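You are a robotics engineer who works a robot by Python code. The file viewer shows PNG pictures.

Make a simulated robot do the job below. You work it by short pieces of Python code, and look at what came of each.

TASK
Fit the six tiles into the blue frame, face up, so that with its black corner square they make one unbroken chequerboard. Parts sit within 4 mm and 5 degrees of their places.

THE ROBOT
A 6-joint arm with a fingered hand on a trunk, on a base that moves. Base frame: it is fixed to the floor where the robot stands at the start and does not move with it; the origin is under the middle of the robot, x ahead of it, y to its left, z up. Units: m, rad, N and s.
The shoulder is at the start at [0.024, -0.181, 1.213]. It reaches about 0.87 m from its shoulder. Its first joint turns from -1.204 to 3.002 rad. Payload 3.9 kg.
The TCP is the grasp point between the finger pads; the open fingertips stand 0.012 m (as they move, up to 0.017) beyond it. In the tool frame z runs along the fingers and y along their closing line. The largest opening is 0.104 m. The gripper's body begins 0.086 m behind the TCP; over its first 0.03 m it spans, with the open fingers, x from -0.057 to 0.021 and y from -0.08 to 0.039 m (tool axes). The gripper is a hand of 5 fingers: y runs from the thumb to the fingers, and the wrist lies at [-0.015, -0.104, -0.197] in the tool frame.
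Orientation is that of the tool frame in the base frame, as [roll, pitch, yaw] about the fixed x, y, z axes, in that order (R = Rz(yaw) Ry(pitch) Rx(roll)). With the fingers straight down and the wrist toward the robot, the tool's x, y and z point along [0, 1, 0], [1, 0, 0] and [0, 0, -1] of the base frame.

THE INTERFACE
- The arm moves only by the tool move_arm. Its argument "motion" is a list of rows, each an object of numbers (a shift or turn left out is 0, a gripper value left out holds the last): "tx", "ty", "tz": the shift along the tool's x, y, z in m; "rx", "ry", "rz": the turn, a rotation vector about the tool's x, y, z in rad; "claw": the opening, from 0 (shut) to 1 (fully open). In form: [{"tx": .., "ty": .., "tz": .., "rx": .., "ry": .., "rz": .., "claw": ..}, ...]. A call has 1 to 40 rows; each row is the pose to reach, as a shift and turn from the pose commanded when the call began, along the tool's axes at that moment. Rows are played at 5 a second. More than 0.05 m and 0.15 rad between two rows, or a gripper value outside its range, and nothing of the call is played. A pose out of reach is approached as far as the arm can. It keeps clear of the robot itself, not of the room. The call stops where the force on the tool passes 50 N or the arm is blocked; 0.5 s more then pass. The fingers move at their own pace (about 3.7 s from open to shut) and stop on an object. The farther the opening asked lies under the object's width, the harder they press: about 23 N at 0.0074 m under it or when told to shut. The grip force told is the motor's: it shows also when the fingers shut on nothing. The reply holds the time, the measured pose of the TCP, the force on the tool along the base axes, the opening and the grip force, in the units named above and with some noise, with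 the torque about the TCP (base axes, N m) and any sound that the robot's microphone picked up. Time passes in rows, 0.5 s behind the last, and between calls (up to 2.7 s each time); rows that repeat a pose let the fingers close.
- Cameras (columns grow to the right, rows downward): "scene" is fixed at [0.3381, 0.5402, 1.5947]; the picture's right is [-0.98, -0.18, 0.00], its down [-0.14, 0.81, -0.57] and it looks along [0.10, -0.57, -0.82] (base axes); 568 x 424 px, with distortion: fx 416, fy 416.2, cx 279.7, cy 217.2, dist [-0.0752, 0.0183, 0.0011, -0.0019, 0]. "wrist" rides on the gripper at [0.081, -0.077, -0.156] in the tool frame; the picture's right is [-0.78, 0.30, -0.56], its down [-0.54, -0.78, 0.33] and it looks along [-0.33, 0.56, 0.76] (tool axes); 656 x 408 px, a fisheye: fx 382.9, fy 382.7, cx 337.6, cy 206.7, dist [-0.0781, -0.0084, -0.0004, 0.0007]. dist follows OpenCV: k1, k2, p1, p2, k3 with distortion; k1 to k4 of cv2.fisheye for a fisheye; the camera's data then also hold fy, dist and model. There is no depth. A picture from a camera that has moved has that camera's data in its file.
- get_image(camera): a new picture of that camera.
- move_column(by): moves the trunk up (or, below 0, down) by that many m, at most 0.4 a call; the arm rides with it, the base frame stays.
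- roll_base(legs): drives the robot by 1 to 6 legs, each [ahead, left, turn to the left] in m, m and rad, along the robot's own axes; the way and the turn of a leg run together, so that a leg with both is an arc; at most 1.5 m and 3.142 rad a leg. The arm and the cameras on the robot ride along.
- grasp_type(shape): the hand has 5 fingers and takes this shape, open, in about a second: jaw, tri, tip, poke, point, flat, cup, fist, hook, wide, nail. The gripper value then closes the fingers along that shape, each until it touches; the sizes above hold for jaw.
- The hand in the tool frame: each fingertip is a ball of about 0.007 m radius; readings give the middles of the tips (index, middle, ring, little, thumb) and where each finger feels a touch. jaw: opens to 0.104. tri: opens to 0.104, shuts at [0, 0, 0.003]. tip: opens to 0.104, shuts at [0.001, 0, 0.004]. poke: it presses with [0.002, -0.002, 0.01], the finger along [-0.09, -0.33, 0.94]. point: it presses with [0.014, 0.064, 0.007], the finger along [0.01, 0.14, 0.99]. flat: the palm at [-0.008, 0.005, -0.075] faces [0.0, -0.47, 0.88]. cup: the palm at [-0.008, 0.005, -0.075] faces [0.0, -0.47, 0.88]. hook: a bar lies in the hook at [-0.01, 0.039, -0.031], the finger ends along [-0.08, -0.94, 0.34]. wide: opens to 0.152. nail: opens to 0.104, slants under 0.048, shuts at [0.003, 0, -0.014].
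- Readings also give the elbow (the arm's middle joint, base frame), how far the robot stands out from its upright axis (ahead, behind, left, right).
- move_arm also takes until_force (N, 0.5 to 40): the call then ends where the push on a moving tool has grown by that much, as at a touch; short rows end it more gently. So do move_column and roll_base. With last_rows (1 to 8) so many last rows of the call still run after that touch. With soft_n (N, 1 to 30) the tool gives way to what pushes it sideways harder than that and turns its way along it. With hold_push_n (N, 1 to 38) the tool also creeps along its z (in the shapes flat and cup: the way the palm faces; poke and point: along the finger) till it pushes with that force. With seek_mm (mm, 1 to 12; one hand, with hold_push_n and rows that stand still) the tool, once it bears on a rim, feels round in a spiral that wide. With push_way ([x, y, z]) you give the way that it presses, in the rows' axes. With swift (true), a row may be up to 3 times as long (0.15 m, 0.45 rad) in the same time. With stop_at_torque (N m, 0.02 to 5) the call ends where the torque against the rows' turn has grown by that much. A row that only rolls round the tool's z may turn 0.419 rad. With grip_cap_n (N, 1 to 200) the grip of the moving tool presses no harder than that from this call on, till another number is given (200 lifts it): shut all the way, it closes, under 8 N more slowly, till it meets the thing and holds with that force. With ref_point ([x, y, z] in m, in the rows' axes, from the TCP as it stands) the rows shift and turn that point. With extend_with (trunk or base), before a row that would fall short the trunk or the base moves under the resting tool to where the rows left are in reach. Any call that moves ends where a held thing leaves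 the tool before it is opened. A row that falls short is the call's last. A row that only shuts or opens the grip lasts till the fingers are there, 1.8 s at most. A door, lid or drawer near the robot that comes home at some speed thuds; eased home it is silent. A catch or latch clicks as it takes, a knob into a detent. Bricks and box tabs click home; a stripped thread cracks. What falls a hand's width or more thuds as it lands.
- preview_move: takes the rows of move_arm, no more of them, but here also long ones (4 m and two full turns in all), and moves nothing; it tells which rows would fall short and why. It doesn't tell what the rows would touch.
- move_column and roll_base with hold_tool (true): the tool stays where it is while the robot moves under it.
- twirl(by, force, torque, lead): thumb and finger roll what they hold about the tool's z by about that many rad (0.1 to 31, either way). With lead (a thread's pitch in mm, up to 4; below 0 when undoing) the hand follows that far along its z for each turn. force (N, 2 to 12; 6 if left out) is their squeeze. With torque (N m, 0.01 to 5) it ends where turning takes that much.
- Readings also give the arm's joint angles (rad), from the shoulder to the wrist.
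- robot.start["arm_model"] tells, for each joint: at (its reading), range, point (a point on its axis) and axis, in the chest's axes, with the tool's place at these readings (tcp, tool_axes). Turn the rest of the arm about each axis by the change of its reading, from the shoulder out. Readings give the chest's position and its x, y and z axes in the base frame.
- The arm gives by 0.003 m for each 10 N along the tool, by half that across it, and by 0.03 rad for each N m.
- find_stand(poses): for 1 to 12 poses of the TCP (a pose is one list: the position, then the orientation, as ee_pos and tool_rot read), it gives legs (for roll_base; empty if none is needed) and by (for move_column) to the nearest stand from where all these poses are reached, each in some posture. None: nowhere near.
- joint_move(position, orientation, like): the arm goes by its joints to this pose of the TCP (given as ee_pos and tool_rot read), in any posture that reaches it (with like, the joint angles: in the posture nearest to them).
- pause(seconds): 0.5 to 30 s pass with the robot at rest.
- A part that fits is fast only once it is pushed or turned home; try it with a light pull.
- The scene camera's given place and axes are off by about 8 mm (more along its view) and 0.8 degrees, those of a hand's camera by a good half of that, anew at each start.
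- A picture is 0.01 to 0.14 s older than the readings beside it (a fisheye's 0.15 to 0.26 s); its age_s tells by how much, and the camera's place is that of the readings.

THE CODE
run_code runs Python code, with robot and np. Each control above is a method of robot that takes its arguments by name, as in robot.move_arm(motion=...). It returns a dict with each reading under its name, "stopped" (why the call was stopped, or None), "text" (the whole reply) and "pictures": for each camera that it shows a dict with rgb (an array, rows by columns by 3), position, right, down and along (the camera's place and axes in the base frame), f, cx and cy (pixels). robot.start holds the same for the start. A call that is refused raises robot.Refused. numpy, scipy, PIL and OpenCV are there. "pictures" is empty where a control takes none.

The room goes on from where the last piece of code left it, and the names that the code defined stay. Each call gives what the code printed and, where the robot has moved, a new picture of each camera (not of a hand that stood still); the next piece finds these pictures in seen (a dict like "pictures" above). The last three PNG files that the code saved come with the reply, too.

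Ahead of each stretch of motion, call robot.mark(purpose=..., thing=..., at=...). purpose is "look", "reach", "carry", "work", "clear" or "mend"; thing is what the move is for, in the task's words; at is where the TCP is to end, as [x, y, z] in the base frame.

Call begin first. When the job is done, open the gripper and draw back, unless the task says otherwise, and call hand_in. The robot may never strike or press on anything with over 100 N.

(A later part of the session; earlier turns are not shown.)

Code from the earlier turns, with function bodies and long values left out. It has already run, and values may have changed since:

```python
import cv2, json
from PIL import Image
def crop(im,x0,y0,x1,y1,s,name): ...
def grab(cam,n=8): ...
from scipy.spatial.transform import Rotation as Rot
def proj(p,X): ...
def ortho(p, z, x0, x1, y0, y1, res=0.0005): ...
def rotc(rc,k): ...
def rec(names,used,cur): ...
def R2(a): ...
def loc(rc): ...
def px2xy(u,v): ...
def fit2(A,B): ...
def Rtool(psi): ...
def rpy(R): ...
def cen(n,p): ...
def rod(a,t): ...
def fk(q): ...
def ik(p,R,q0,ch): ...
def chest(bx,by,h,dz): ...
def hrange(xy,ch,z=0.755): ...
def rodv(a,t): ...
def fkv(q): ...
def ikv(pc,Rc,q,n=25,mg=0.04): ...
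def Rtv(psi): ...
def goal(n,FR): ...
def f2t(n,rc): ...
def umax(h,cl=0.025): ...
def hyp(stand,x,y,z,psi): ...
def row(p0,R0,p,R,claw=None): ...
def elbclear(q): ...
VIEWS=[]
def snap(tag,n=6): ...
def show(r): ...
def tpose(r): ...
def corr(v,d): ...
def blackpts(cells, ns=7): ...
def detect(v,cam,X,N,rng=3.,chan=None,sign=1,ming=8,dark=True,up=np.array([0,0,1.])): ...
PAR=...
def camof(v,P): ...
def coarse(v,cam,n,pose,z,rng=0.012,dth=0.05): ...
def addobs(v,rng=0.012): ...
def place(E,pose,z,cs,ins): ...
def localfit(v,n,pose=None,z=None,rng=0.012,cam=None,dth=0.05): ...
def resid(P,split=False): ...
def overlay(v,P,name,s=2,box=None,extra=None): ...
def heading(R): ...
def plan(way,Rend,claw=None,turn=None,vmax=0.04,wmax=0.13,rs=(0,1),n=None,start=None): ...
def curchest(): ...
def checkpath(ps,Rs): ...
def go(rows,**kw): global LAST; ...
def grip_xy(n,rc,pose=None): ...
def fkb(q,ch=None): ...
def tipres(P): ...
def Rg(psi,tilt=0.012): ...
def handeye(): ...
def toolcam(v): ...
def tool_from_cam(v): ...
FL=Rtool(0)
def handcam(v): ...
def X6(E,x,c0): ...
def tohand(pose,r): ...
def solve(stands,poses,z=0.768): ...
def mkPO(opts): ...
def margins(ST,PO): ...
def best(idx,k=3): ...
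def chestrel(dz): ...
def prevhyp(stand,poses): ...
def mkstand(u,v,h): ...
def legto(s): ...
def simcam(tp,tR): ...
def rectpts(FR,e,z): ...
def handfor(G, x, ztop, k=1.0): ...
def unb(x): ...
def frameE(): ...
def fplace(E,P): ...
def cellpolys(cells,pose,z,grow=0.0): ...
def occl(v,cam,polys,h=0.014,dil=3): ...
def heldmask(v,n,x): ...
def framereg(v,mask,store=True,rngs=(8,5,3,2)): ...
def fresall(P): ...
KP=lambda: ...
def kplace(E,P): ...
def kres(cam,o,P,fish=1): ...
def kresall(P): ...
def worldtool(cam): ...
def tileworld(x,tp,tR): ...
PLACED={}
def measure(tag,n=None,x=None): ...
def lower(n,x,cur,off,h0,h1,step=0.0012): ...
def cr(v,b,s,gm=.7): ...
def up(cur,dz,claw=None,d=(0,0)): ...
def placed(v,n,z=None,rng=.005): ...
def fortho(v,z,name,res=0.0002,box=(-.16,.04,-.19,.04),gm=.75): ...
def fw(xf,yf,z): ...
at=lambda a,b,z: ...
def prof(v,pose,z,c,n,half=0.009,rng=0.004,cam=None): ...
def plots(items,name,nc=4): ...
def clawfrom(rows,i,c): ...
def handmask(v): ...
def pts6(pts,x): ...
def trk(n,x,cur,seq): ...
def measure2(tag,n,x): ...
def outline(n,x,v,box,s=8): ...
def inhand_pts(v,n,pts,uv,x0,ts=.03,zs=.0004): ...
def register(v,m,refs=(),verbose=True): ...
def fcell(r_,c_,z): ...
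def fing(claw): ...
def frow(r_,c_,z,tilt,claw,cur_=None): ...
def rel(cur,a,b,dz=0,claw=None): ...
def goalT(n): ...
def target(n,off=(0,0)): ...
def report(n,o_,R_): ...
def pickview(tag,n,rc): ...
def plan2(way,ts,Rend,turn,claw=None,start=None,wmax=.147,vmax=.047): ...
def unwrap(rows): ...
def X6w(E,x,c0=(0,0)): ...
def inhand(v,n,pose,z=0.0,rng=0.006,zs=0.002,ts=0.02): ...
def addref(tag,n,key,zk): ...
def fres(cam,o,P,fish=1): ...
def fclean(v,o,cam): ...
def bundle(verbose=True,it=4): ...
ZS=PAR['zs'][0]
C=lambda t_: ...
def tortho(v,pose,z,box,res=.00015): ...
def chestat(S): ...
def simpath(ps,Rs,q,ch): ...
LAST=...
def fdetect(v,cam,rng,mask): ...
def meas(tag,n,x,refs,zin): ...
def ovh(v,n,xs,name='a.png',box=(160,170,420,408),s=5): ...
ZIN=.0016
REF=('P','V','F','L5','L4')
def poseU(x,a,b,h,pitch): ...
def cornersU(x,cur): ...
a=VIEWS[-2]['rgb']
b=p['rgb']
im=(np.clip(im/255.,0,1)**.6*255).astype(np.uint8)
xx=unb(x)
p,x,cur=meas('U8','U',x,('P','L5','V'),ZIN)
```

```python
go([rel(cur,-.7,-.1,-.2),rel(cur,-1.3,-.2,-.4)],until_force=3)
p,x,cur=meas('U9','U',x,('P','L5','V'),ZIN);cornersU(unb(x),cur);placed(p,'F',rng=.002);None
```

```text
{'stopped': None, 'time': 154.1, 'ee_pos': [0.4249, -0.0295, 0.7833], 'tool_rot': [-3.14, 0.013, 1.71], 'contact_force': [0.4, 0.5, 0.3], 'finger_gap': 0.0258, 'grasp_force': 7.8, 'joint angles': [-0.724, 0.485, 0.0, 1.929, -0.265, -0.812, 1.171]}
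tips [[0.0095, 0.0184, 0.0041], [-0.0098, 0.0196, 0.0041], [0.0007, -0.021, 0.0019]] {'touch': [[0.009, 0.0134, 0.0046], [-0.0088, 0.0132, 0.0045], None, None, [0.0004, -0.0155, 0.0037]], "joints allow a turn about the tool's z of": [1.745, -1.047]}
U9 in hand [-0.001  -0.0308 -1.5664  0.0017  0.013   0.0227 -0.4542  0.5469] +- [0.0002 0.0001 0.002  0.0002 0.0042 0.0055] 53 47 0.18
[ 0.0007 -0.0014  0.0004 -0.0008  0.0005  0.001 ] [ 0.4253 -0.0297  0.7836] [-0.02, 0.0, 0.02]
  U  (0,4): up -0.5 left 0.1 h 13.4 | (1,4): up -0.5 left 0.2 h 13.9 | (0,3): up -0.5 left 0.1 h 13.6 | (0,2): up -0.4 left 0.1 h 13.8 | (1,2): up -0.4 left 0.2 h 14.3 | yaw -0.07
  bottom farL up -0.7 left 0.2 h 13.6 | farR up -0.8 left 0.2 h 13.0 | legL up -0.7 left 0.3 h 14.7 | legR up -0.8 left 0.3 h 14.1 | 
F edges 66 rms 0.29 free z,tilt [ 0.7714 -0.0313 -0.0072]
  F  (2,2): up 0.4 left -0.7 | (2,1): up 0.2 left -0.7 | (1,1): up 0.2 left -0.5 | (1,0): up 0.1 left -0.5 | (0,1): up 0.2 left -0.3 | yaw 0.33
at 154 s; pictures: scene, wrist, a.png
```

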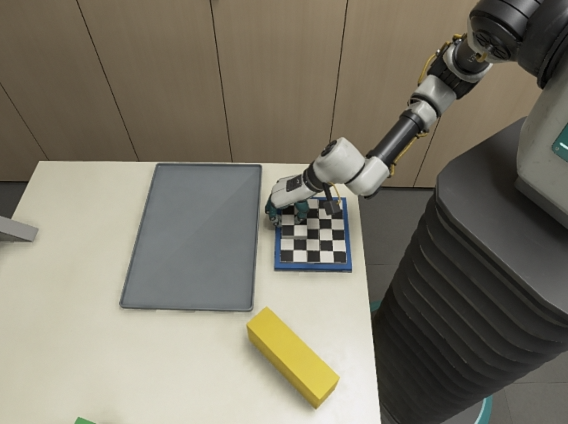

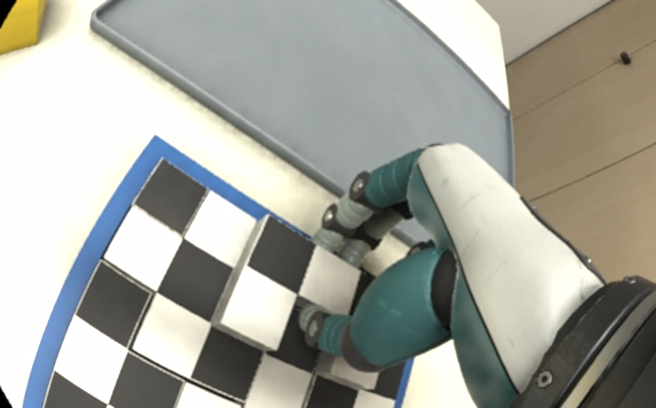

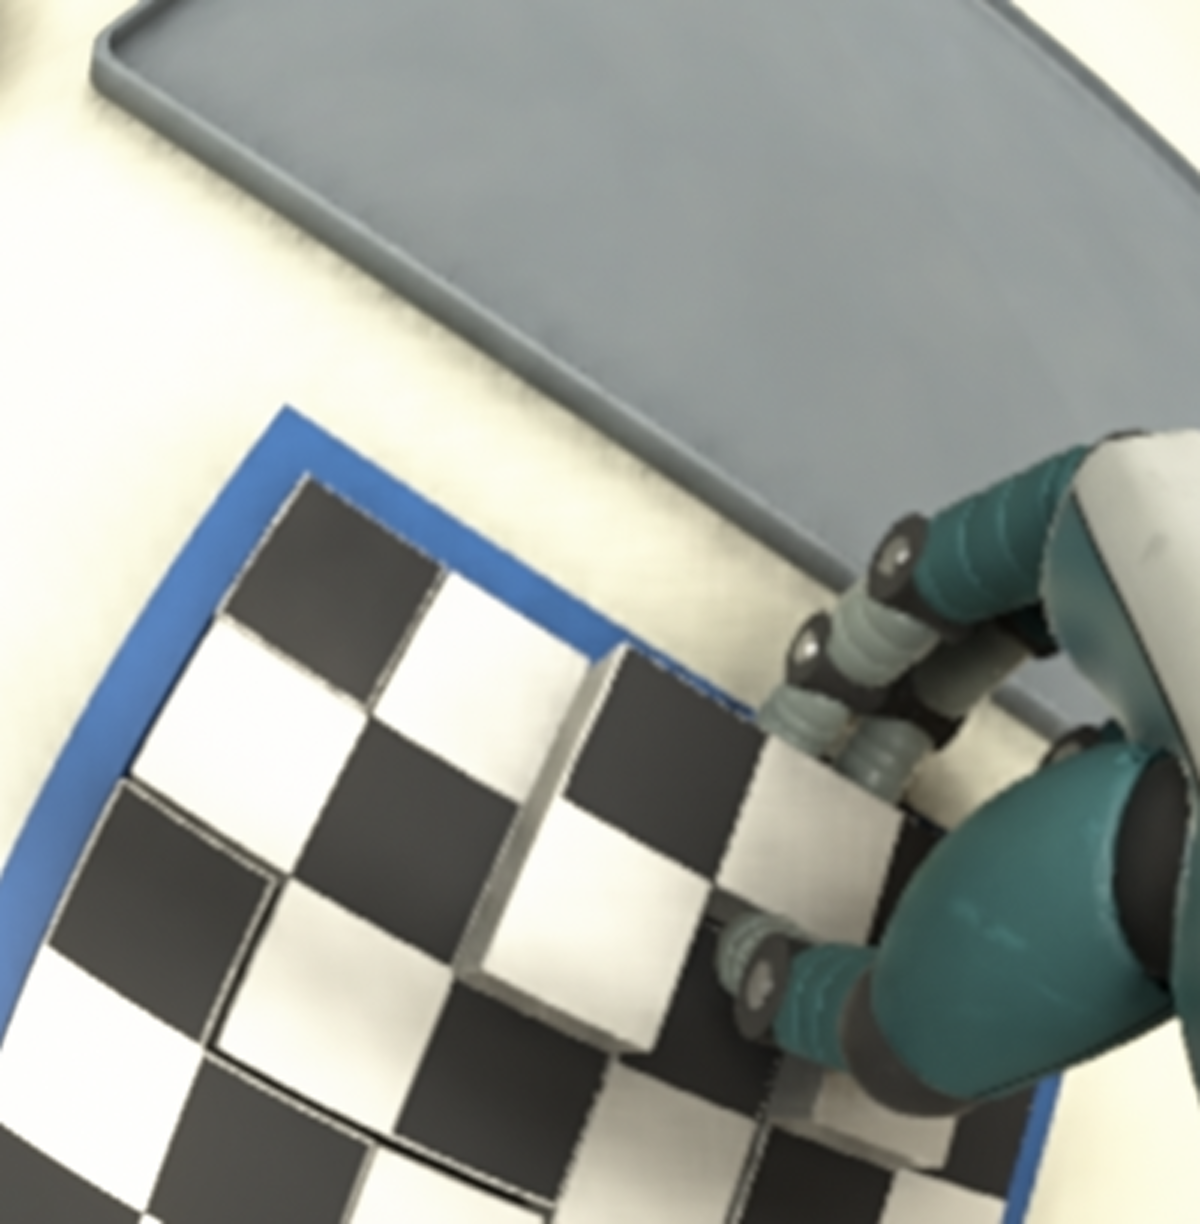

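```python
vs={v['tag']:v for v in VIEWS}
im=np.concatenate([vs[t]['rgb'][310:400,200:390] for t in ('U5','U7','U9')],0)
im=(np.clip(im/255.,0,1)**.6*255).astype(np.uint8)
Image.fromarray(im).resize((190*6,270*6),Image.BICUBIC).save('a.png')
im=np.concatenate([vs[t]['rgb'][345:400,300:385] for t in ('U5','U7','U9')],0)
im=(np.clip(im/200.,0,1)**.6*255).astype(np.uint8)
Image.fromarray(im).resize((85*10,165*10),Image.BICUBIC).save('b.png')
s_=grab('scene',12);crop(s_['rgb'],260,180,360,280,10,'c.png')
```

```text
at 154 s; pictures: a.png, b.png, c.png
```

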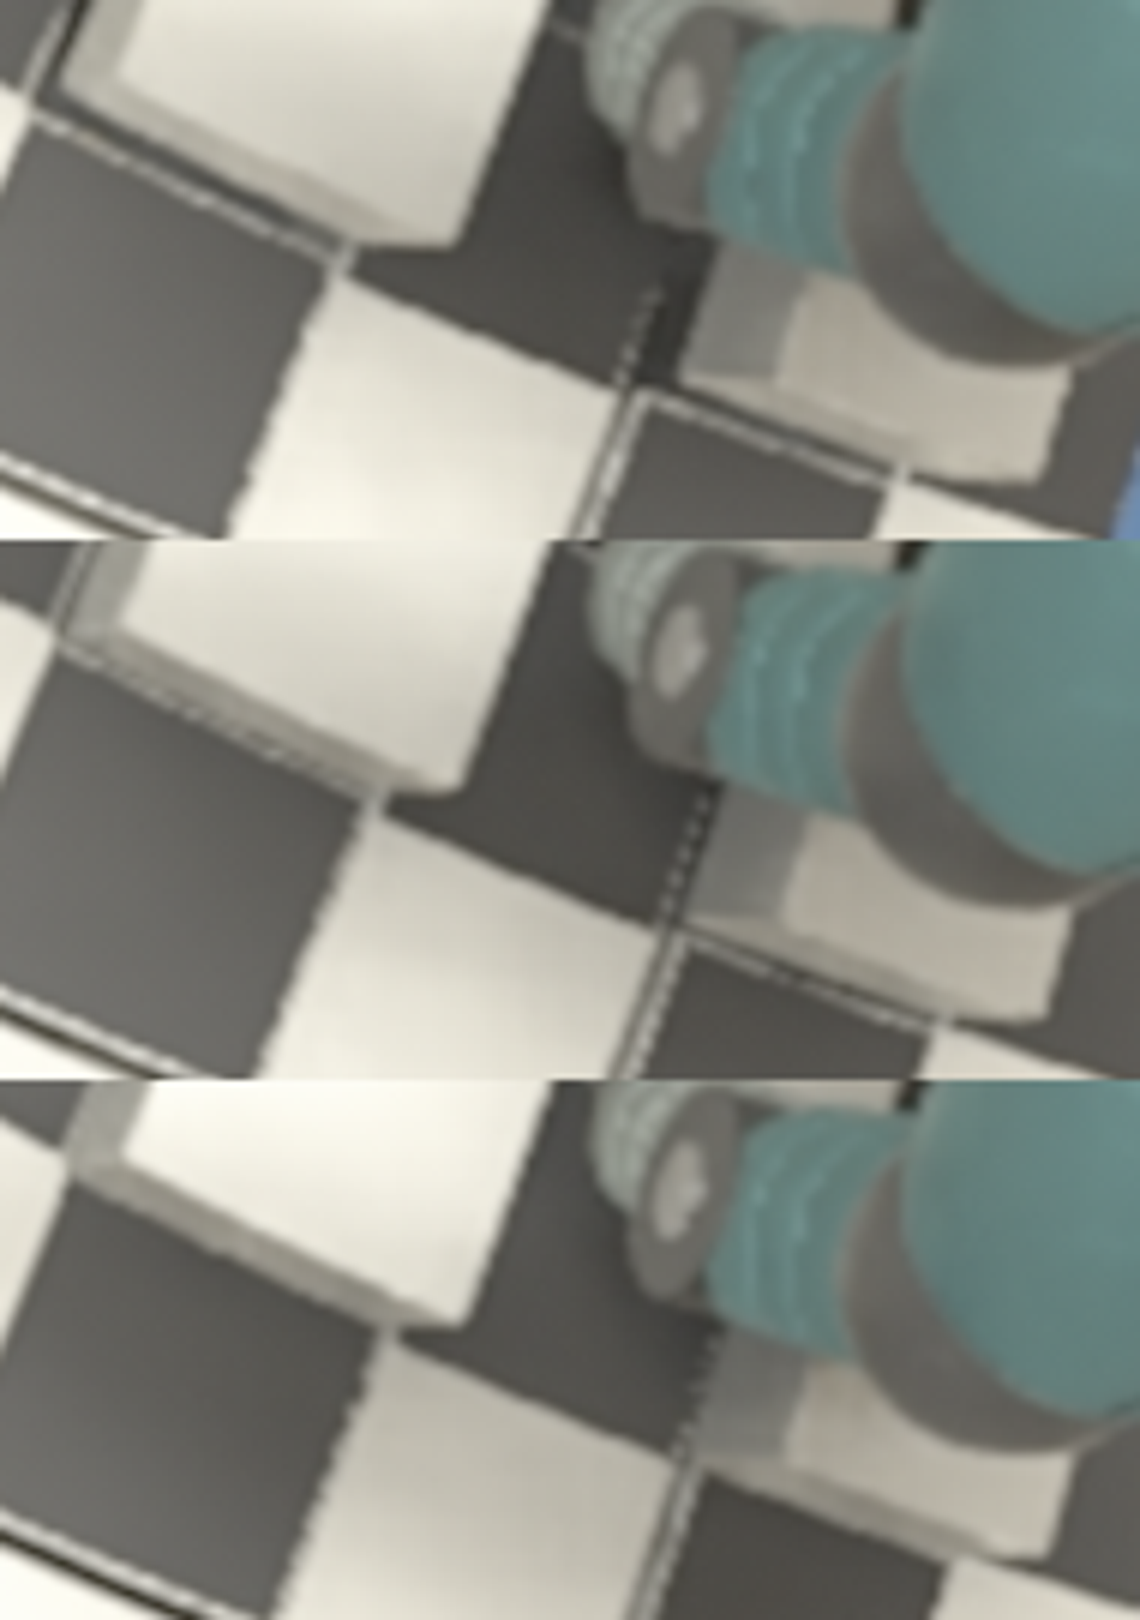

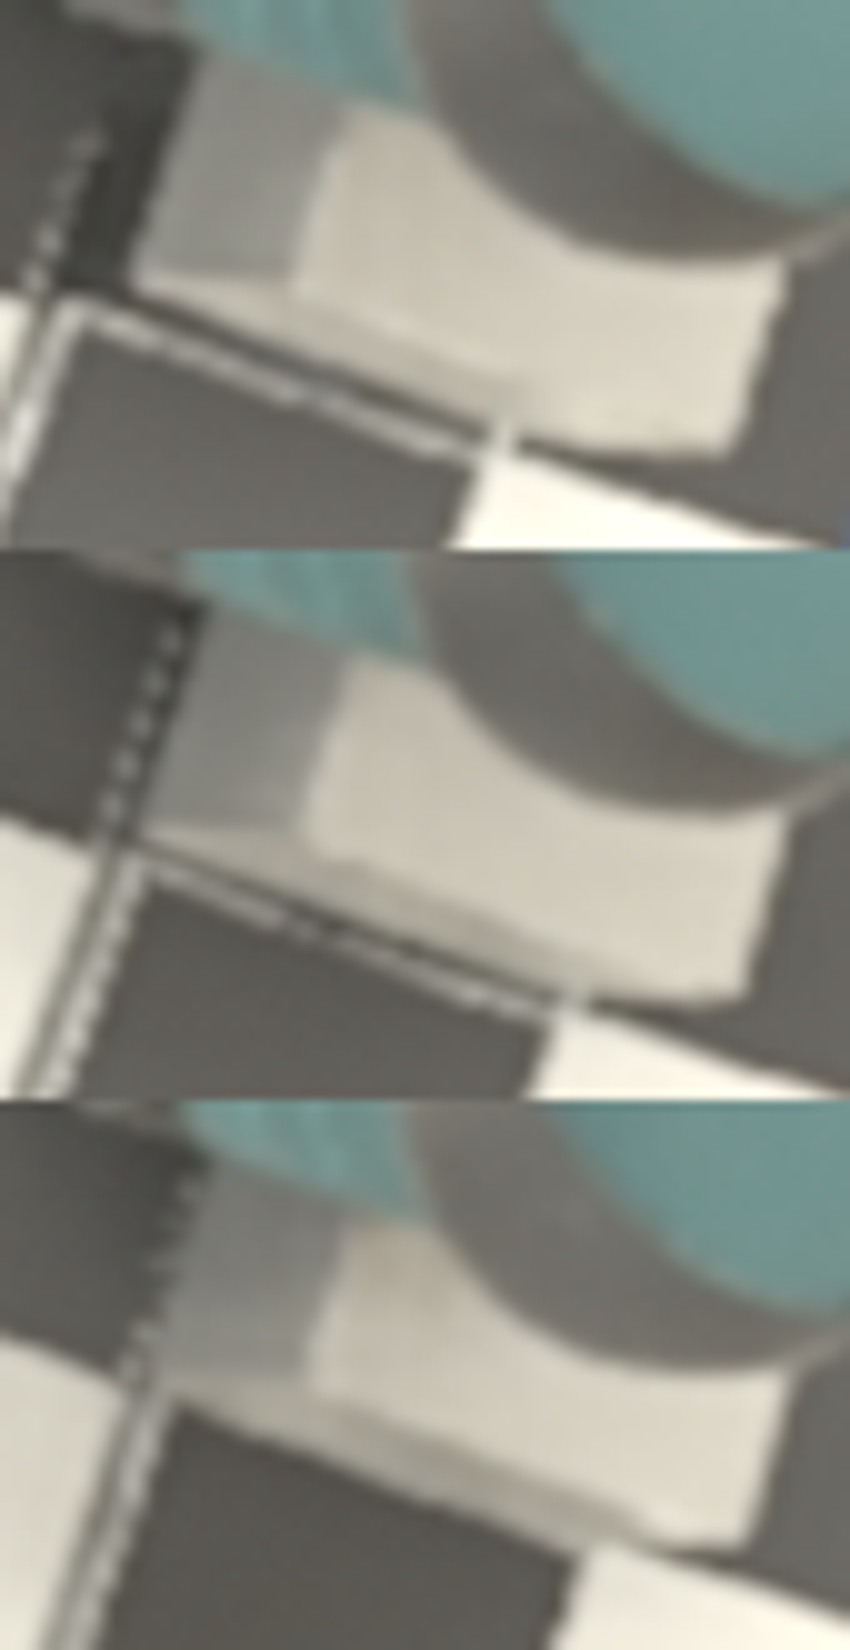

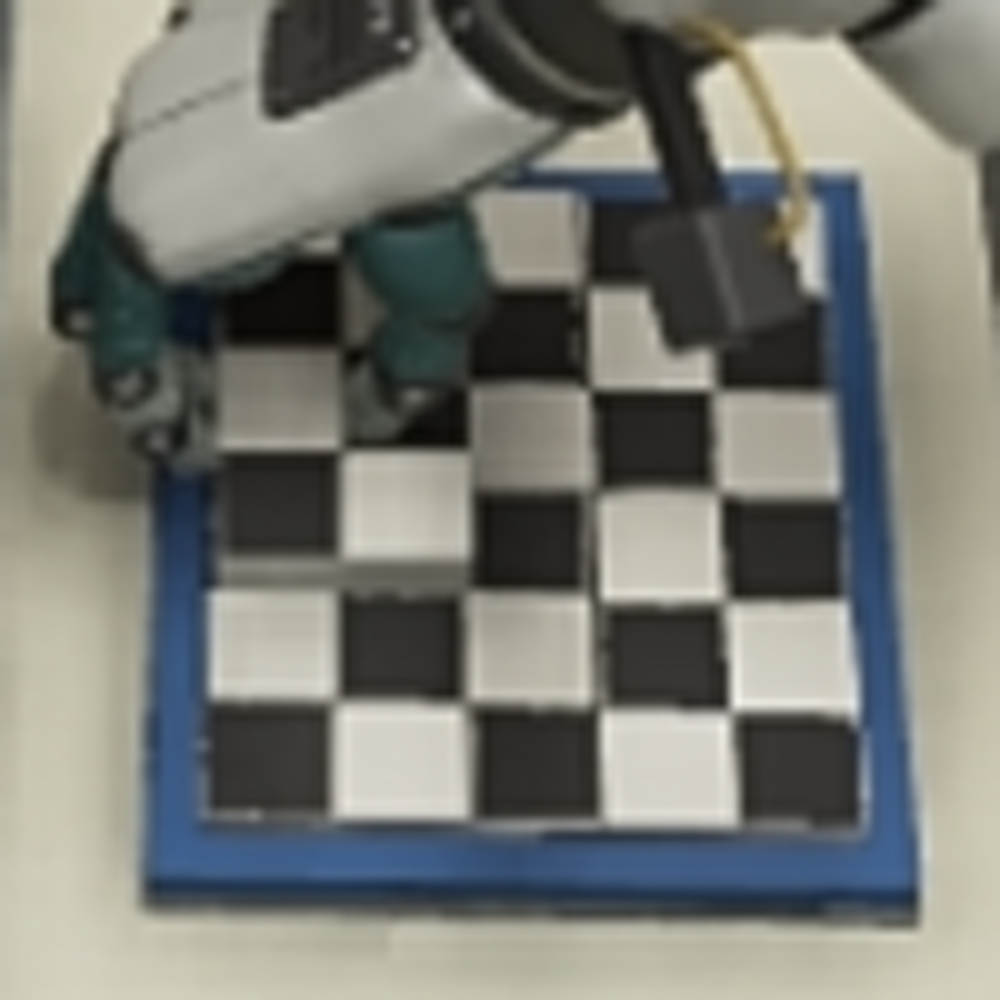

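```python
XS={'U5':[-0.0011,-0.0306,-1.5666,0.0018,0.0092,-0.0059],'U6':[-0.0014,-0.0307,-1.5701,0.0016,0.0079,0.0063],'U7':[-0.0012,-0.0308,-1.5613,0.0016,0.0094,0.0089],'U9':list(x)}
ims=[]
for t in ('U5','U6','U7','U9'):
    v=vs[t];box=(200,205,290,335);s=6
    im=(np.clip(v['rgb'][box[1]:box[3],box[0]:box[2]]/255.,0,1)**1.0*255).astype(np.uint8)
    im=np.array(Image.fromarray(im).resize((im.shape[1]*s,im.shape[0]*s),Image.BICUBIC));ims.append(im)
Image.fromarray(np.concatenate([np.concatenate(ims[:2],1),np.concatenate(ims[2:],1)],0)).save('a.png')
# outline overlay on U5
def Uout(x_,dz,e=.0144):
    G=goalT('U');F2=PAR['FR'][2];c=grip_xy('U',(0,3),G);P=[]
    for a,b in [(e,.03+e),(-.03-e,.03+e),(-.03-e,.03-e),(-e,.03-e),(-e,-.03+e),(-.03-e,-.03+e),(-.03-e,-.03-e),(e,-.03-e)]:
        l=R2(-G[2])@(c+R2(F2)@[a,b]-G[:2]);P.append(np.r_[np.array(x_[:2])+R2(x_[2])@l,x_[3]+dz])
    P=np.array(P);Rt=Rot.from_rotvec([x_[4],x_[5],0]).as_matrix();c=np.r_[0,0,x_[3]];return (P-c)@Rt.T+c
v=vs['U5'];box=(200,205,390,400);s=7
im=(np.clip(v['rgb'][box[1]:box[3],box[0]:box[2]]/255.,0,1)**.8*255).astype(np.uint8)
im=np.array(Image.fromarray(im).resize((im.shape[1]*s,im.shape[0]*s),Image.BICUBIC))
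for dz,col in [(0,(255,0,0)),(-.014,(255,255,0)),(-.016,(0,255,0))]:
    for u in proj(handcam(v),Uout(XS['U5'],dz)): cv2.circle(im,(int((u[0]-box[0]+.5)*s),int((u[1]-box[1]+.5)*s)),3,col,-1)
Image.fromarray(im).save('b.png')
```

```text
at 154 s; pictures: a.png, b.png
```

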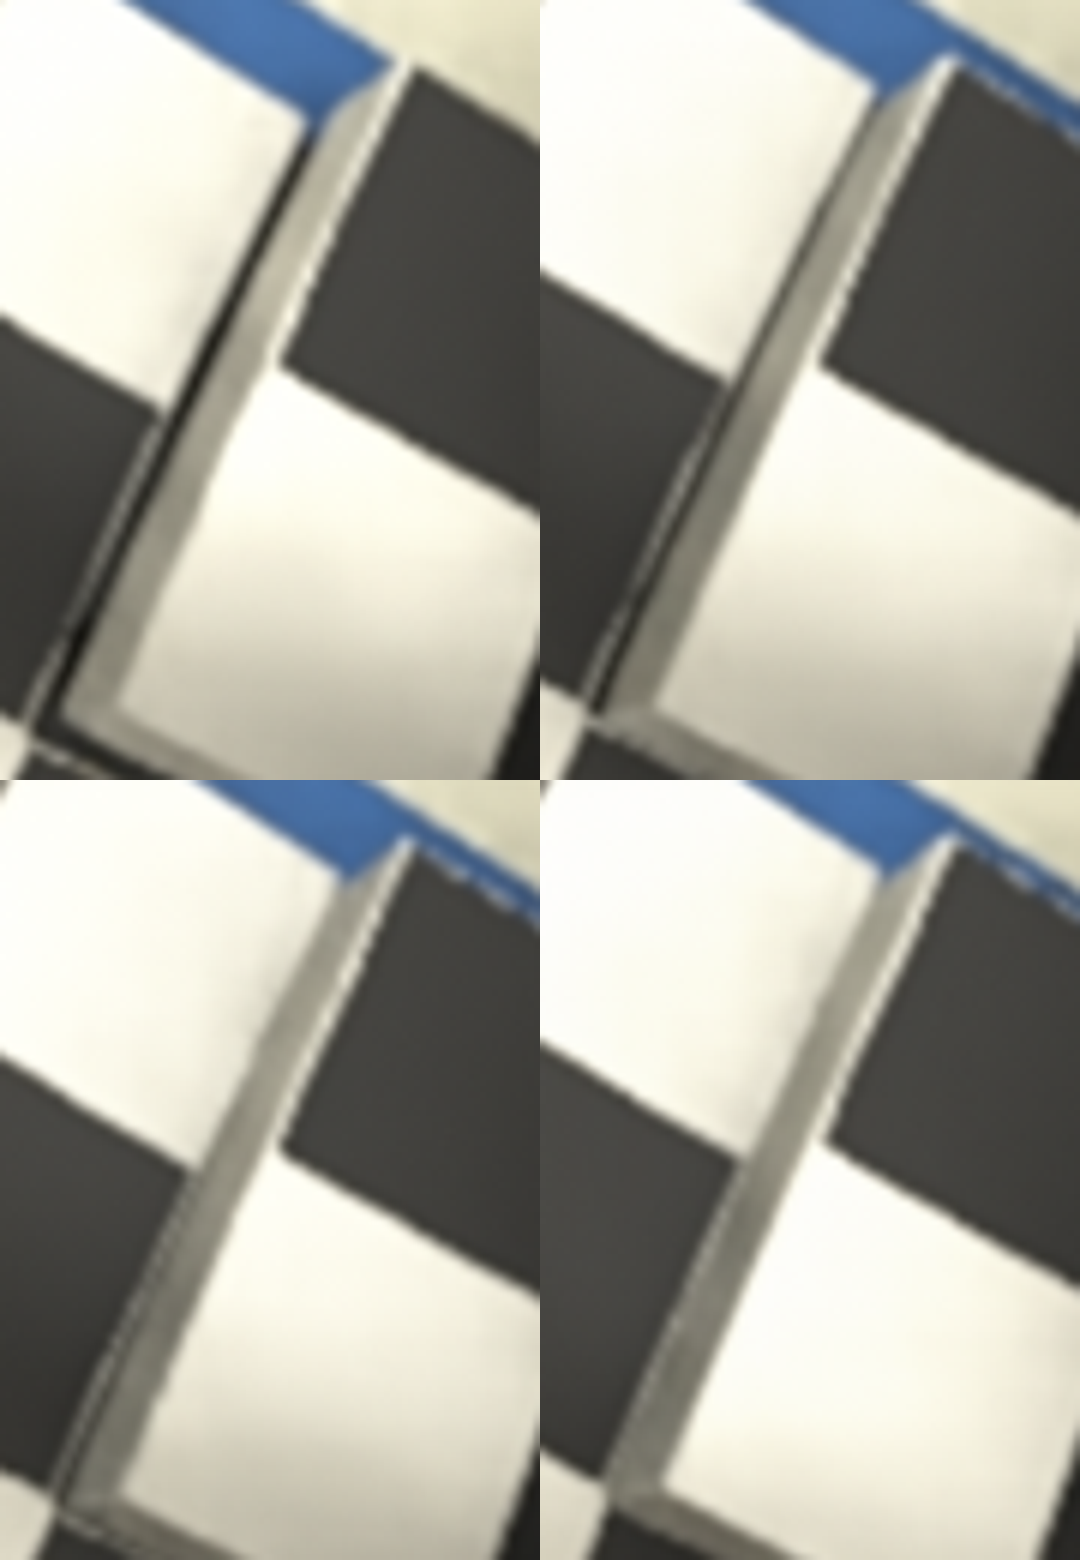

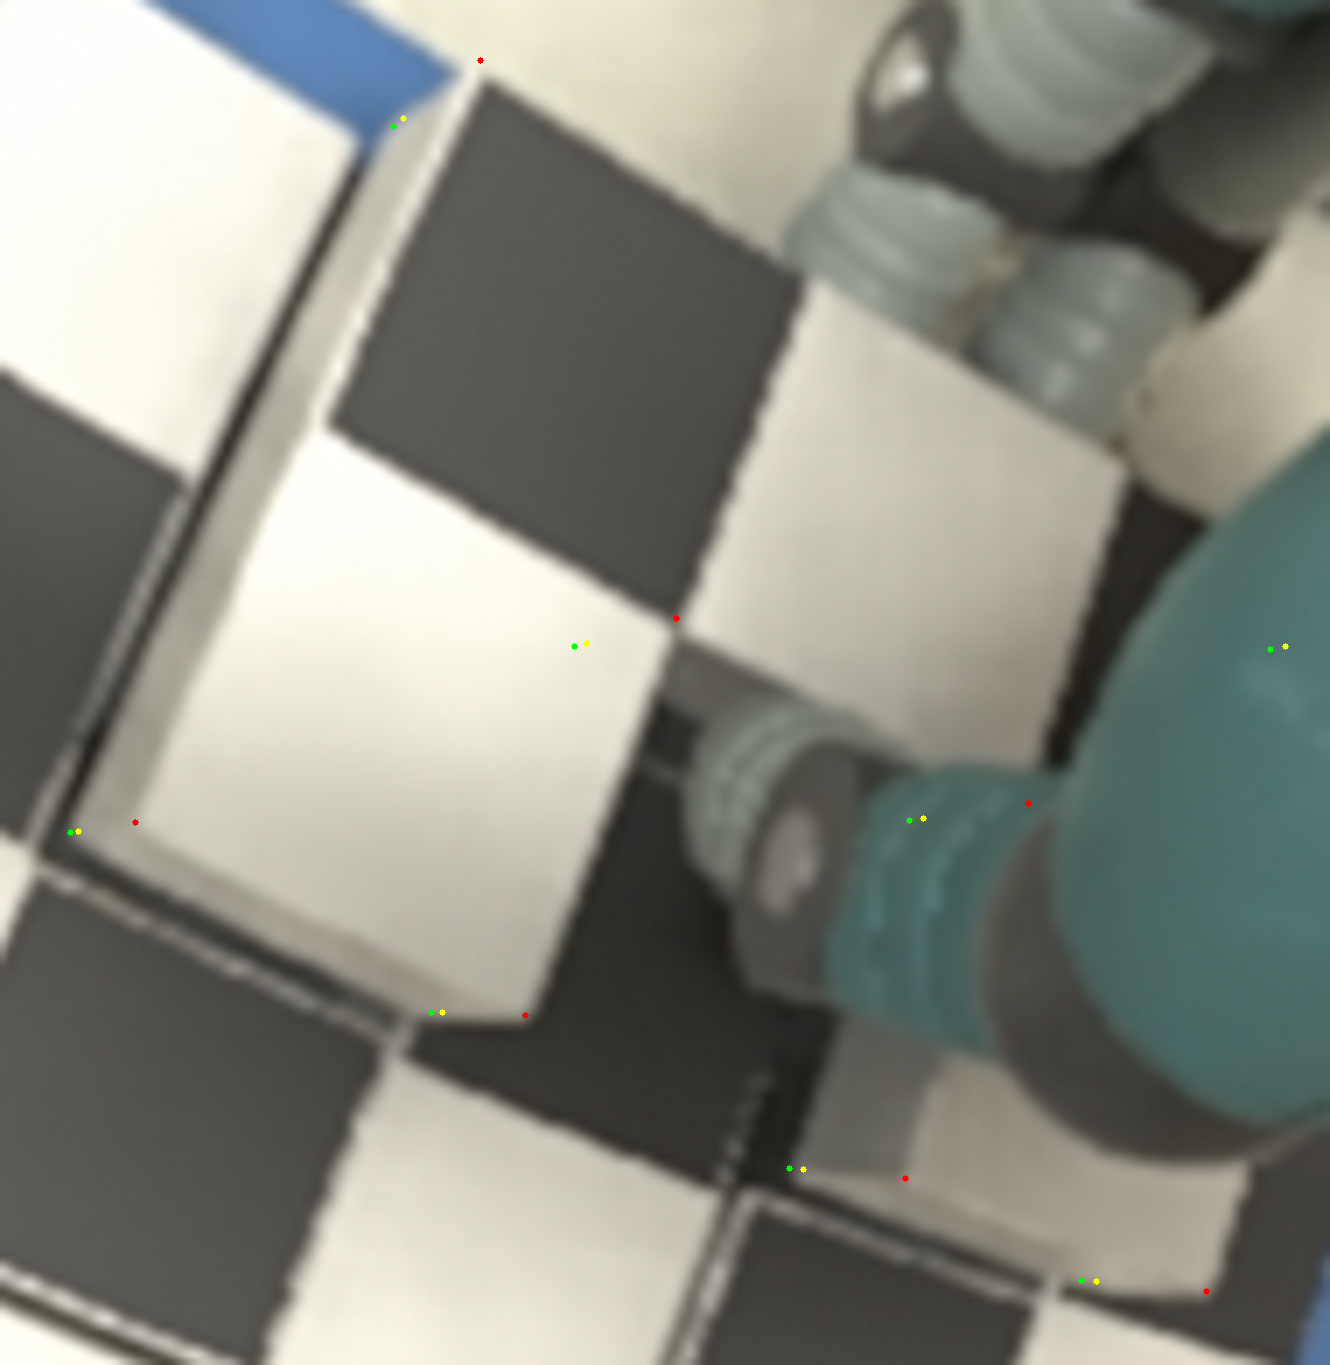

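```python
robot.mark(purpose='clear',thing='U-shaped tile',at=[float(a) for a in cur[0]+[0,0,.003]])
go([rel(cur,0,0,0,.32),rel(cur,0,0,.5,.40),rel(cur,0,0,3,.40)])
PLACED['U']=target('U',(-.0003,0))
p=snap('U10',8);cur=register(p,handmask(p),('P','V','F','L5'),False);print(cur[0]);o=placed(p,'U',rng=.002);crop(p['rgb'],60,0,460,408,3,'a.png');print(LAST['text'])
```

```text
{'stopped': None, 'time': 156.2, 'ee_pos': [0.4238, -0.0296, 0.7853], 'tool_rot': [-3.14, 0.013, 1.71], 'contact_force': [0.2, 0.1, -0.9], 'finger_gap': 0.0422, 'grasp_force': 0.2, 'joint angles': [-0.731, 0.49, 0.0, 1.936, -0.265, -0.813, 1.178]}
tips [[0.0087, 0.0276, 0.0041], [-0.0087, 0.028, 0.0043], [-0.0002, -0.0306, 0.0032]] {"joints allow a turn about the tool's z of": [1.745, -1.047]}
[ 0.42412588 -0.03089398  0.7854926 ]
U edges 60 rms 0.16 free z,tilt [ 0.7718 -0.0024  0.011 ]
  U  (0,4): up -0.4 left -0.2 | (1,4): up -0.4 left 0.0 | (0,3): up -0.2 left -0.2 | (0,2): up 0.1 left -0.2 | (1,2): up 0.1 left 0.0 | yaw -0.45
time: 156.2
ee_pos: [0.4238, -0.0296, 0.7853]
tool_rot: [-3.14, 0.013, 1.71]
contact_force: [0.2, 0.1, -0.9]
torque: [0.03, -0.01, -0.01]
finger_gap: 0.0422
grasp_force: 0.2
shape: tri
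fingertips: [[0.0087, 0.0276, 0.0041], [-0.0087, 0.028, 0.0043], [-0.0246, -0.0069, -0.0558], [-0.0369, -0.0082, -0.0629], [-0.0002, -0.0306, 0.0032]]
joint angles: [-0.731, 0.49, 0.0, 1.936, -0.265, -0.813, 1.178]
elbow: [0.1083, -0.2492, 1.0923]
joints allow a turn about the tool's z of: [1.745, -1.047]
trunk travel left (down, up): [-0.433, 0.024]
robot x, y, heading: [-0.0086, 0.1071, 0.764]
stands out: [0.284, 0.303, 0.284, 0.462]
chest position: [-0.0285, 0.0823, 1.3302]
chest axes: [[0.7215, 0.6924, -0.0007], [-0.6924, 0.7215, 0.0031], [0.0027, -0.0017, 1.0]]
at 156 s; pictures: scene, wrist, a.png
```

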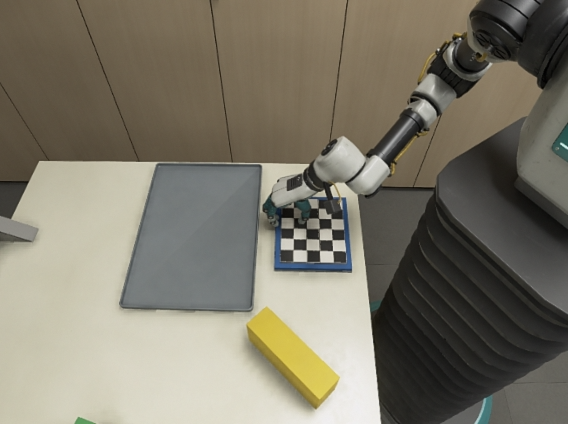

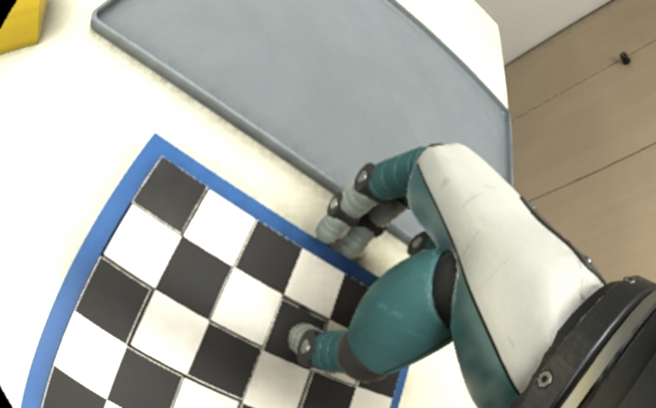

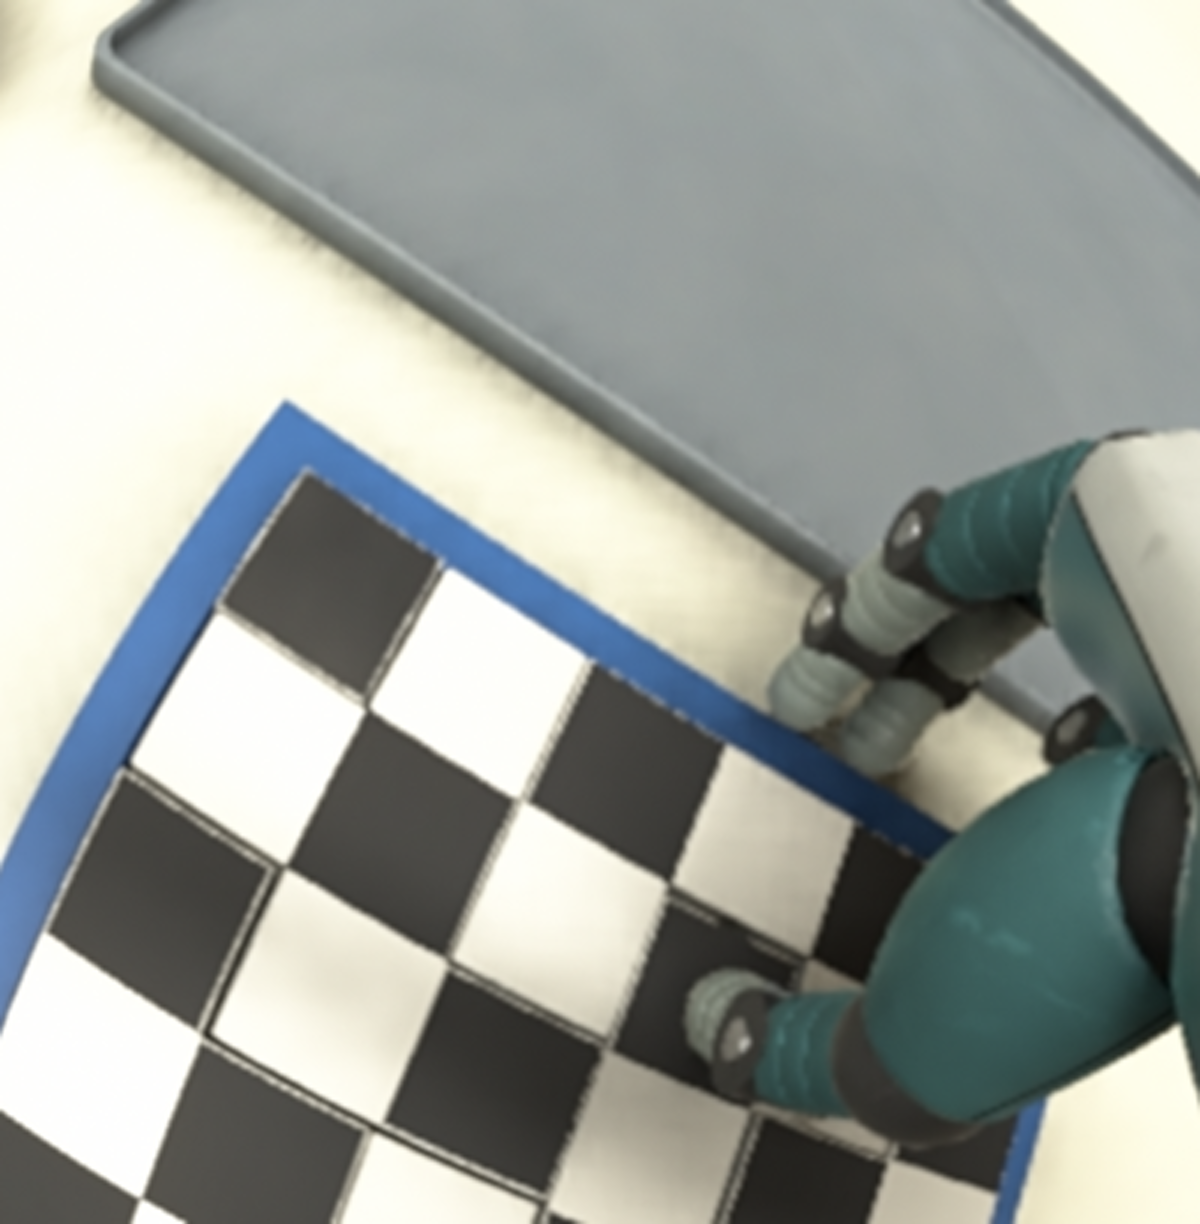

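```python
PLACED['U']=o['pose']
cs_=np.array([fcell(r_,c_,ZS) for r_,c_ in [(-.5,-.5),(-.5,5.5),(4.5,5.5),(4.5,-.5)]])
for e_ in ([.40,-.13,.92],[.40,-.16,.92],[.42,-.17,.93],[.42,-.15,.90]):
    loc_=(cs_-e_)@cur[1]@FL.T
    rows,ps,Rs=plan([cur[0]+[0,-.002,.035],e_],cur[1],1.0,start=cur,vmax=.03)
    print(e_,proj(handcam(p),loc_).round(0).tolist(),len(rows),robot.preview_move(motion=rows)['text'][:40]);checkpath(ps,Rs)
```

```text
[0.4, -0.13, 0.92] [[82.0, 136.0], [239.0, 243.0], [173.0, 396.0], [-1.0, 276.0]] 9 would fall short: row 5, 6, 7, 8, 9 (row
q min [-1.12  0.53  1.96 -0.56 -1.06  1.2   0.  ] max [-0.747  1.312  2.283 -0.219 -0.826  2.164  0.142] end [-1.12  1.2   2.28 -0.56 -1.06  2.16  0.13]
[0.4, -0.16, 0.92] [[64.0, 117.0], [213.0, 222.0], [142.0, 375.0], [-19.0, 251.0]] 10 would fall short: row 5, 6, 7, 8, 9, 10 
q min [-1.12  0.53  1.96 -0.71 -0.98  1.2   0.  ] max [-0.747  1.287  2.283 -0.219 -0.826  2.127  0.26 ] end [-1.07  0.96  2.28 -0.71 -0.96  2.07  0.26]
[0.42, -0.17, 0.93] [[46.0, 130.0], [189.0, 234.0], [121.0, 384.0], [-30.0, 262.0]] 11 would fall short: row 6, 7, 8, 9, 10, 11
q min [-1.12  0.53  1.95 -0.6  -0.95  1.2   0.  ] max [-0.745  1.223  2.249 -0.22  -0.824  2.026  0.225] end [-1.06  0.98  2.22 -0.6  -0.95  2.01  0.22]
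[0.42, -0.15, 0.9] [[54.0, 126.0], [216.0, 240.0], [144.0, 405.0], [-29.0, 272.0]] 9 would fall short: row 5, 6, 7, 8, 9 (row
q min [-1.12  0.53  1.96 -0.59 -0.9   1.2   0.  ] max [-0.748  1.297  2.173 -0.219 -0.808  2.154  0.205] end [-1.06  1.04  2.14 -0.59 -0.85  2.08  0.2 ]
at 156 s; pictures: scene, wrist
```

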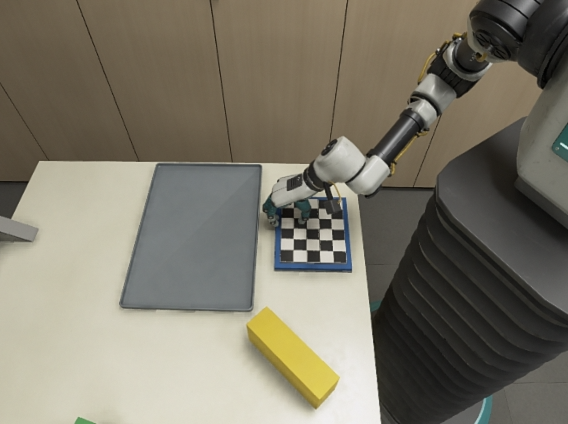

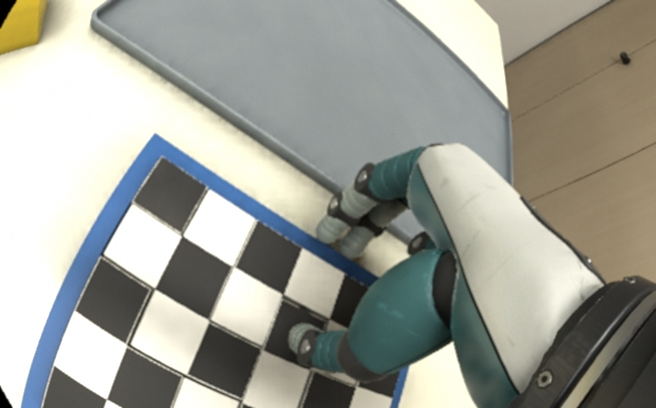

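```python
for e_,hd_ in (([.44,-.10,.87],-20),([.44,-.12,.88],-35),([.46,-.13,.88],-20),([.45,-.13,.89],-45),([.47,-.15,.89],-30),([.43,-.13,.88],-30)):
    R=Rg(np.radians(hd_));loc_=(cs_-e_)@R@FL.T
    rows,ps,Rs=plan([cur[0]+[0.002,-.004,.03],e_],R,1.0,start=cur,vmax=.03,rs=(.1,1))
    print(e_,hd_,proj(handcam(p),loc_).round(0).tolist(),len(rows),robot.preview_move(motion=rows)['text'][:140].replace('\n',' '));checkpath(ps,Rs)
```

```text
[0.44, -0.1, 0.87] -20 [[29.0, 275.0], [261.0, 290.0], [286.0, 474.0], [64.0, 478.0]] 6 every row is in reach fingertips at the last pose, as now bent (base frame): [[0.468, -0.101, 0.867], [0.462, -0.118, 0.867], [0.423, -0.121
q min [-1.12  0.54  1.96 -0.25 -1.18  1.2   0.  ] max [-0.752  1.281  2.178 -0.131 -0.83   2.369  0.005] end [-1.12  1.28  2.18 -0.13 -1.18  2.37  0.01]
[0.44, -0.12, 0.88] -35 [[17.0, 342.0], [229.0, 294.0], [298.0, 464.0], [108.0, 521.0]] 10 would fall short: row 9, 10 (row 9: the arm can't take that pose from this posture; short by 0.009 m and 0.035 rad; no clear posture reaches
q min [-1.06  0.52  1.95 -0.25 -1.37  1.19  0.  ] max [-0.741  1.135  2.224  0.014 -0.819  2.312  0.057] end [-1.03  1.12  2.22  0.01 -1.37  2.31  0.06]
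[0.46, -0.13, 0.88] -20 [[-1.0, 293.0], [217.0, 313.0], [246.0, 493.0], [39.0, 482.0]] 8 would fall short: row 6, 7, 8 (row 6: joint 1 at its end (1 is at the shoulder); short by 0.016 m and 0.052 rad; no clear posture reaches th
q min [-1.12  0.53  1.96 -0.24 -1.1   1.2   0.  ] max [-0.748  1.403  2.157 -0.104 -0.826  2.447  0.075] end [-1.12  1.37  2.15 -0.1  -1.09  2.45  0.07]
[0.45, -0.13, 0.89] -45 [[32.0, 402.0], [217.0, 316.0], [311.0, 463.0], [152.0, 548.0]] 12 would fall short: row 10, 11, 12 (row 10: the arm can't take that pose from this posture; short by 0.009 m and 0.052 rad; no clear posture r
q min [-1.    0.52  1.94 -0.25 -1.51  1.19  0.  ] max [-0.739  1.144  2.23   0.15  -0.817  2.358  0.026] end [-0.95  1.09  2.23  0.15 -1.51  2.36  0.03]
[0.47, -0.15, 0.89] -30 [[-7.0, 353.0], [193.0, 334.0], [254.0, 499.0], [70.0, 521.0]] 9 would fall short: row 6, 7, 8, 9 (row 6: the arm can't take that pose from this posture; short by 0.011 m and 0.035 rad; no clear posture re
q min [-1.12  0.53  1.96 -0.24 -1.2   1.2   0.  ] max [-0.748  1.373  2.186  0.08  -0.825  2.417  0.069] end [-1.12  1.32  2.16  0.08 -1.2   2.42  0.07]
[0.43, -0.13, 0.88] -30 [[2.0, 302.0], [216.0, 279.0], [271.0, 460.0], [70.0, 493.0]] 9 would fall short: row 8, 9 (row 8: joint 1 at its end (1 is at the shoulder); short by 0.02 m and 0.07 rad; no clear posture reaches the las
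q min [-1.12  0.53  1.95 -0.24 -1.28  1.2   0.  ] max [-0.744  1.274  2.227 -0.046 -0.822  2.449  0.028] end [-1.12  1.25  2.23 -0.05 -1.28  2.45  0.03]
at 156 s; pictures: scene, wrist
```

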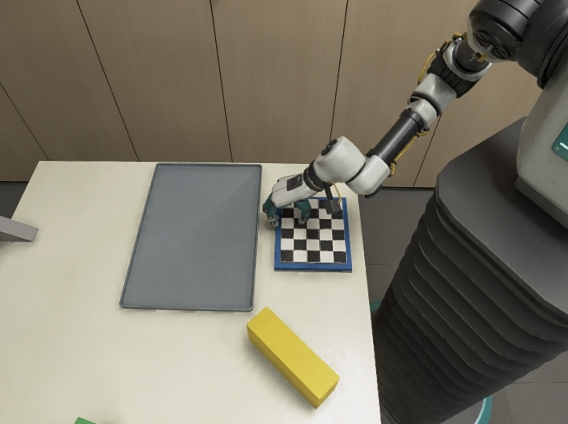

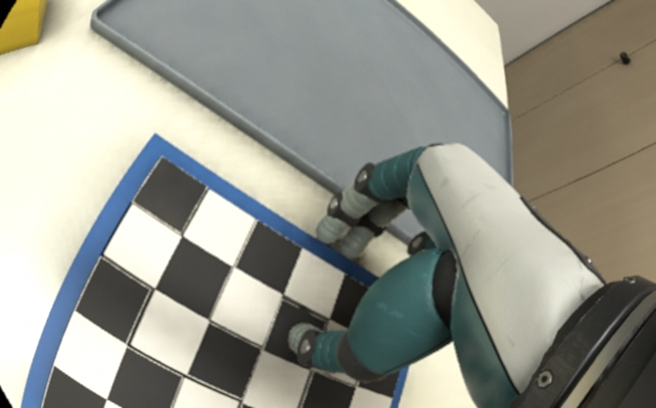

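```python
for e_,hd_ in (([.45,-.08,.87],8),([.45,-.09,.87],25),([.46,-.08,.88],25),([.48,-.06,.88],20),([.45,-.10,.87],40),([.47,-.05,.88],8)):
    R=Rg(np.radians(hd_));loc_=(cs_-e_)@R@FL.T
    rows,ps,Rs=plan([cur[0]+[0.002,-.002,.03],e_],R,1.0,start=cur,vmax=.025,rs=(.1,1))
    print(e_,hd_,proj(handcam(p),loc_).round(0).tolist(),len(rows),robot.preview_move(motion=rows)['text'][:140].replace('\n',' '));checkpath(ps,Rs)
```

```text
[0.45, -0.08, 0.87] 8 [[76.0, 194.0], [281.0, 320.0], [219.0, 491.0], [-1.0, 369.0]] 6 would fall short: row 5, 6 (row 5: joint 1 at its end (1 is at the shoulder); short by 0.015 m and 0.0 rad; no clear posture reaches the las
q min [-1.12  0.53  1.96 -0.47 -0.87  1.2   0.  ] max [-0.749  1.403  2.093 -0.222 -0.812  2.326  0.089] end [-1.12  1.38  2.06 -0.47 -0.81  2.33  0.09]
[0.45, -0.09, 0.87] 25 [[110.0, 140.0], [268.0, 317.0], [149.0, 461.0], [-20.0, 264.0]] 7 would fall short: row 5, 6, 7 (row 5: joint 1 at its end (1 is at the shoulder); short by 0.017 m and 0.052 rad; no clear posture reaches th
q min [-1.12  0.53  1.9  -0.7  -0.83  1.2   0.  ] max [-0.746  1.382  2.049 -0.215 -0.484  2.301  0.123] end [-1.06  1.21  1.9  -0.7  -0.48  2.16  0.12]
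[0.46, -0.08, 0.88] 25 [[104.0, 162.0], [262.0, 336.0], [150.0, 473.0], [-19.0, 285.0]] 7 would fall short: row 5, 6, 7 (row 5: joint 1 at its end (1 is at the shoulder); short by 0.019 m and 0.052 rad; no clear posture reaches th
q min [-1.09  0.53  1.93 -0.56 -0.83  1.2   0.  ] max [-0.746  1.219  2.055 -0.214 -0.499  2.009  0.108] end [-1.05  1.21  1.93 -0.56 -0.5   2.01  0.09]
[0.48, -0.06, 0.88] 20 [[86.0, 209.0], [267.0, 371.0], [175.0, 510.0], [-15.0, 350.0]] 7 would fall short: row 5, 6, 7 (row 5: joint 1 at its end (1 is at the shoulder); short by 0.012 m and 0.017 rad; no clear posture reaches th
q min [-1.12  0.53  1.95 -0.5  -0.84  1.2   0.  ] max [-0.746  1.414  2.073 -0.209 -0.601  2.213  0.059] end [-1.12  1.41  1.95 -0.5  -0.6   2.21  0.06]
[0.45, -0.1, 0.87] 40 [[151.0, 106.0], [259.0, 307.0], [97.0, 409.0], [-3.0, 175.0]] 7 would fall short: row 4, 5, 6, 7 (row 4: joint 1 at its end (1 is at the shoulder); short by 0.006 m and 0.035 rad; no clear posture reaches
q min [-1.12  0.53  1.78 -1.47 -0.83  1.2   0.  ] max [-0.747  1.438  2.038 -0.212 -0.126  2.784  0.183] end [-0.92  1.26  1.78 -1.47 -0.13  2.78  0.17]
[0.47, -0.05, 0.88] 8 [[88.0, 246.0], [295.0, 362.0], [239.0, 517.0], [24.0, 416.0]] 7 would fall short: row 6, 7 (row 6: joint 1 at its end (1 is at the shoulder); short by 0.012 m and 0.0 rad; no clear posture reaches the las
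q min [-1.03  0.53  1.95 -0.24 -0.89  1.2   0.  ] max [-0.745  1.142  2.112 -0.182 -0.823  1.802  0.031] end [-1.    1.14  2.11 -0.18 -0.85  1.8   0.03]
at 156 s; pictures: scene, wrist
```

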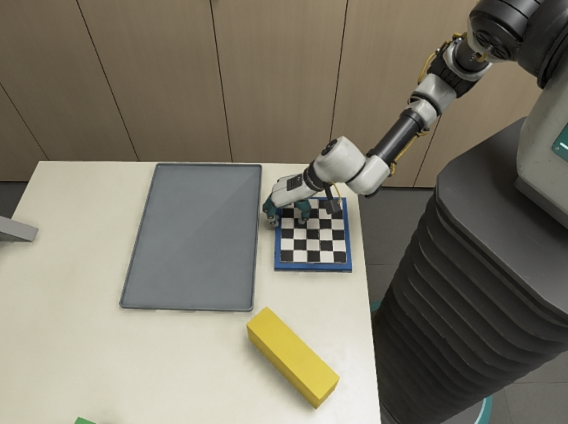

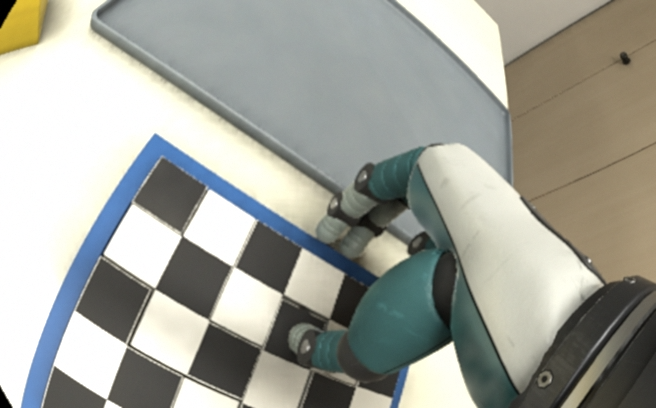

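```python
e_=[.44,-.095,.868];R=Rg(np.radians(-25))
rows,ps,Rs=plan([cur[0]+[0.002,-.004,.03],e_],R,1.0,start=cur,vmax=.022,rs=(.1,1));print(len(rows))
robot.mark(purpose='clear',thing='finished chequerboard',at=e_)
go(rows)
```

```text
8
{'stopped': None, 'time': 158.2, 'ee_pos': [0.4399, -0.0964, 0.8691], 'tool_rot': [3.129, -0.002, 1.129], 'contact_force': [-0.1, 0.3, -0.7], 'finger_gap': 0.1026, 'grasp_force': 0.0, 'joint angles': [-1.005, 1.012, 0.0, 2.203, -0.11, -1.295, 2.103]}
tips [[0.0091, 0.0572, 0.0028], [-0.0087, 0.0587, 0.0044], [0.0002, -0.0596, 0.0018]] {"joints allow a turn about the tool's z of": [0.873, 0.0]}
at 158 s; pictures: scene, wrist
```

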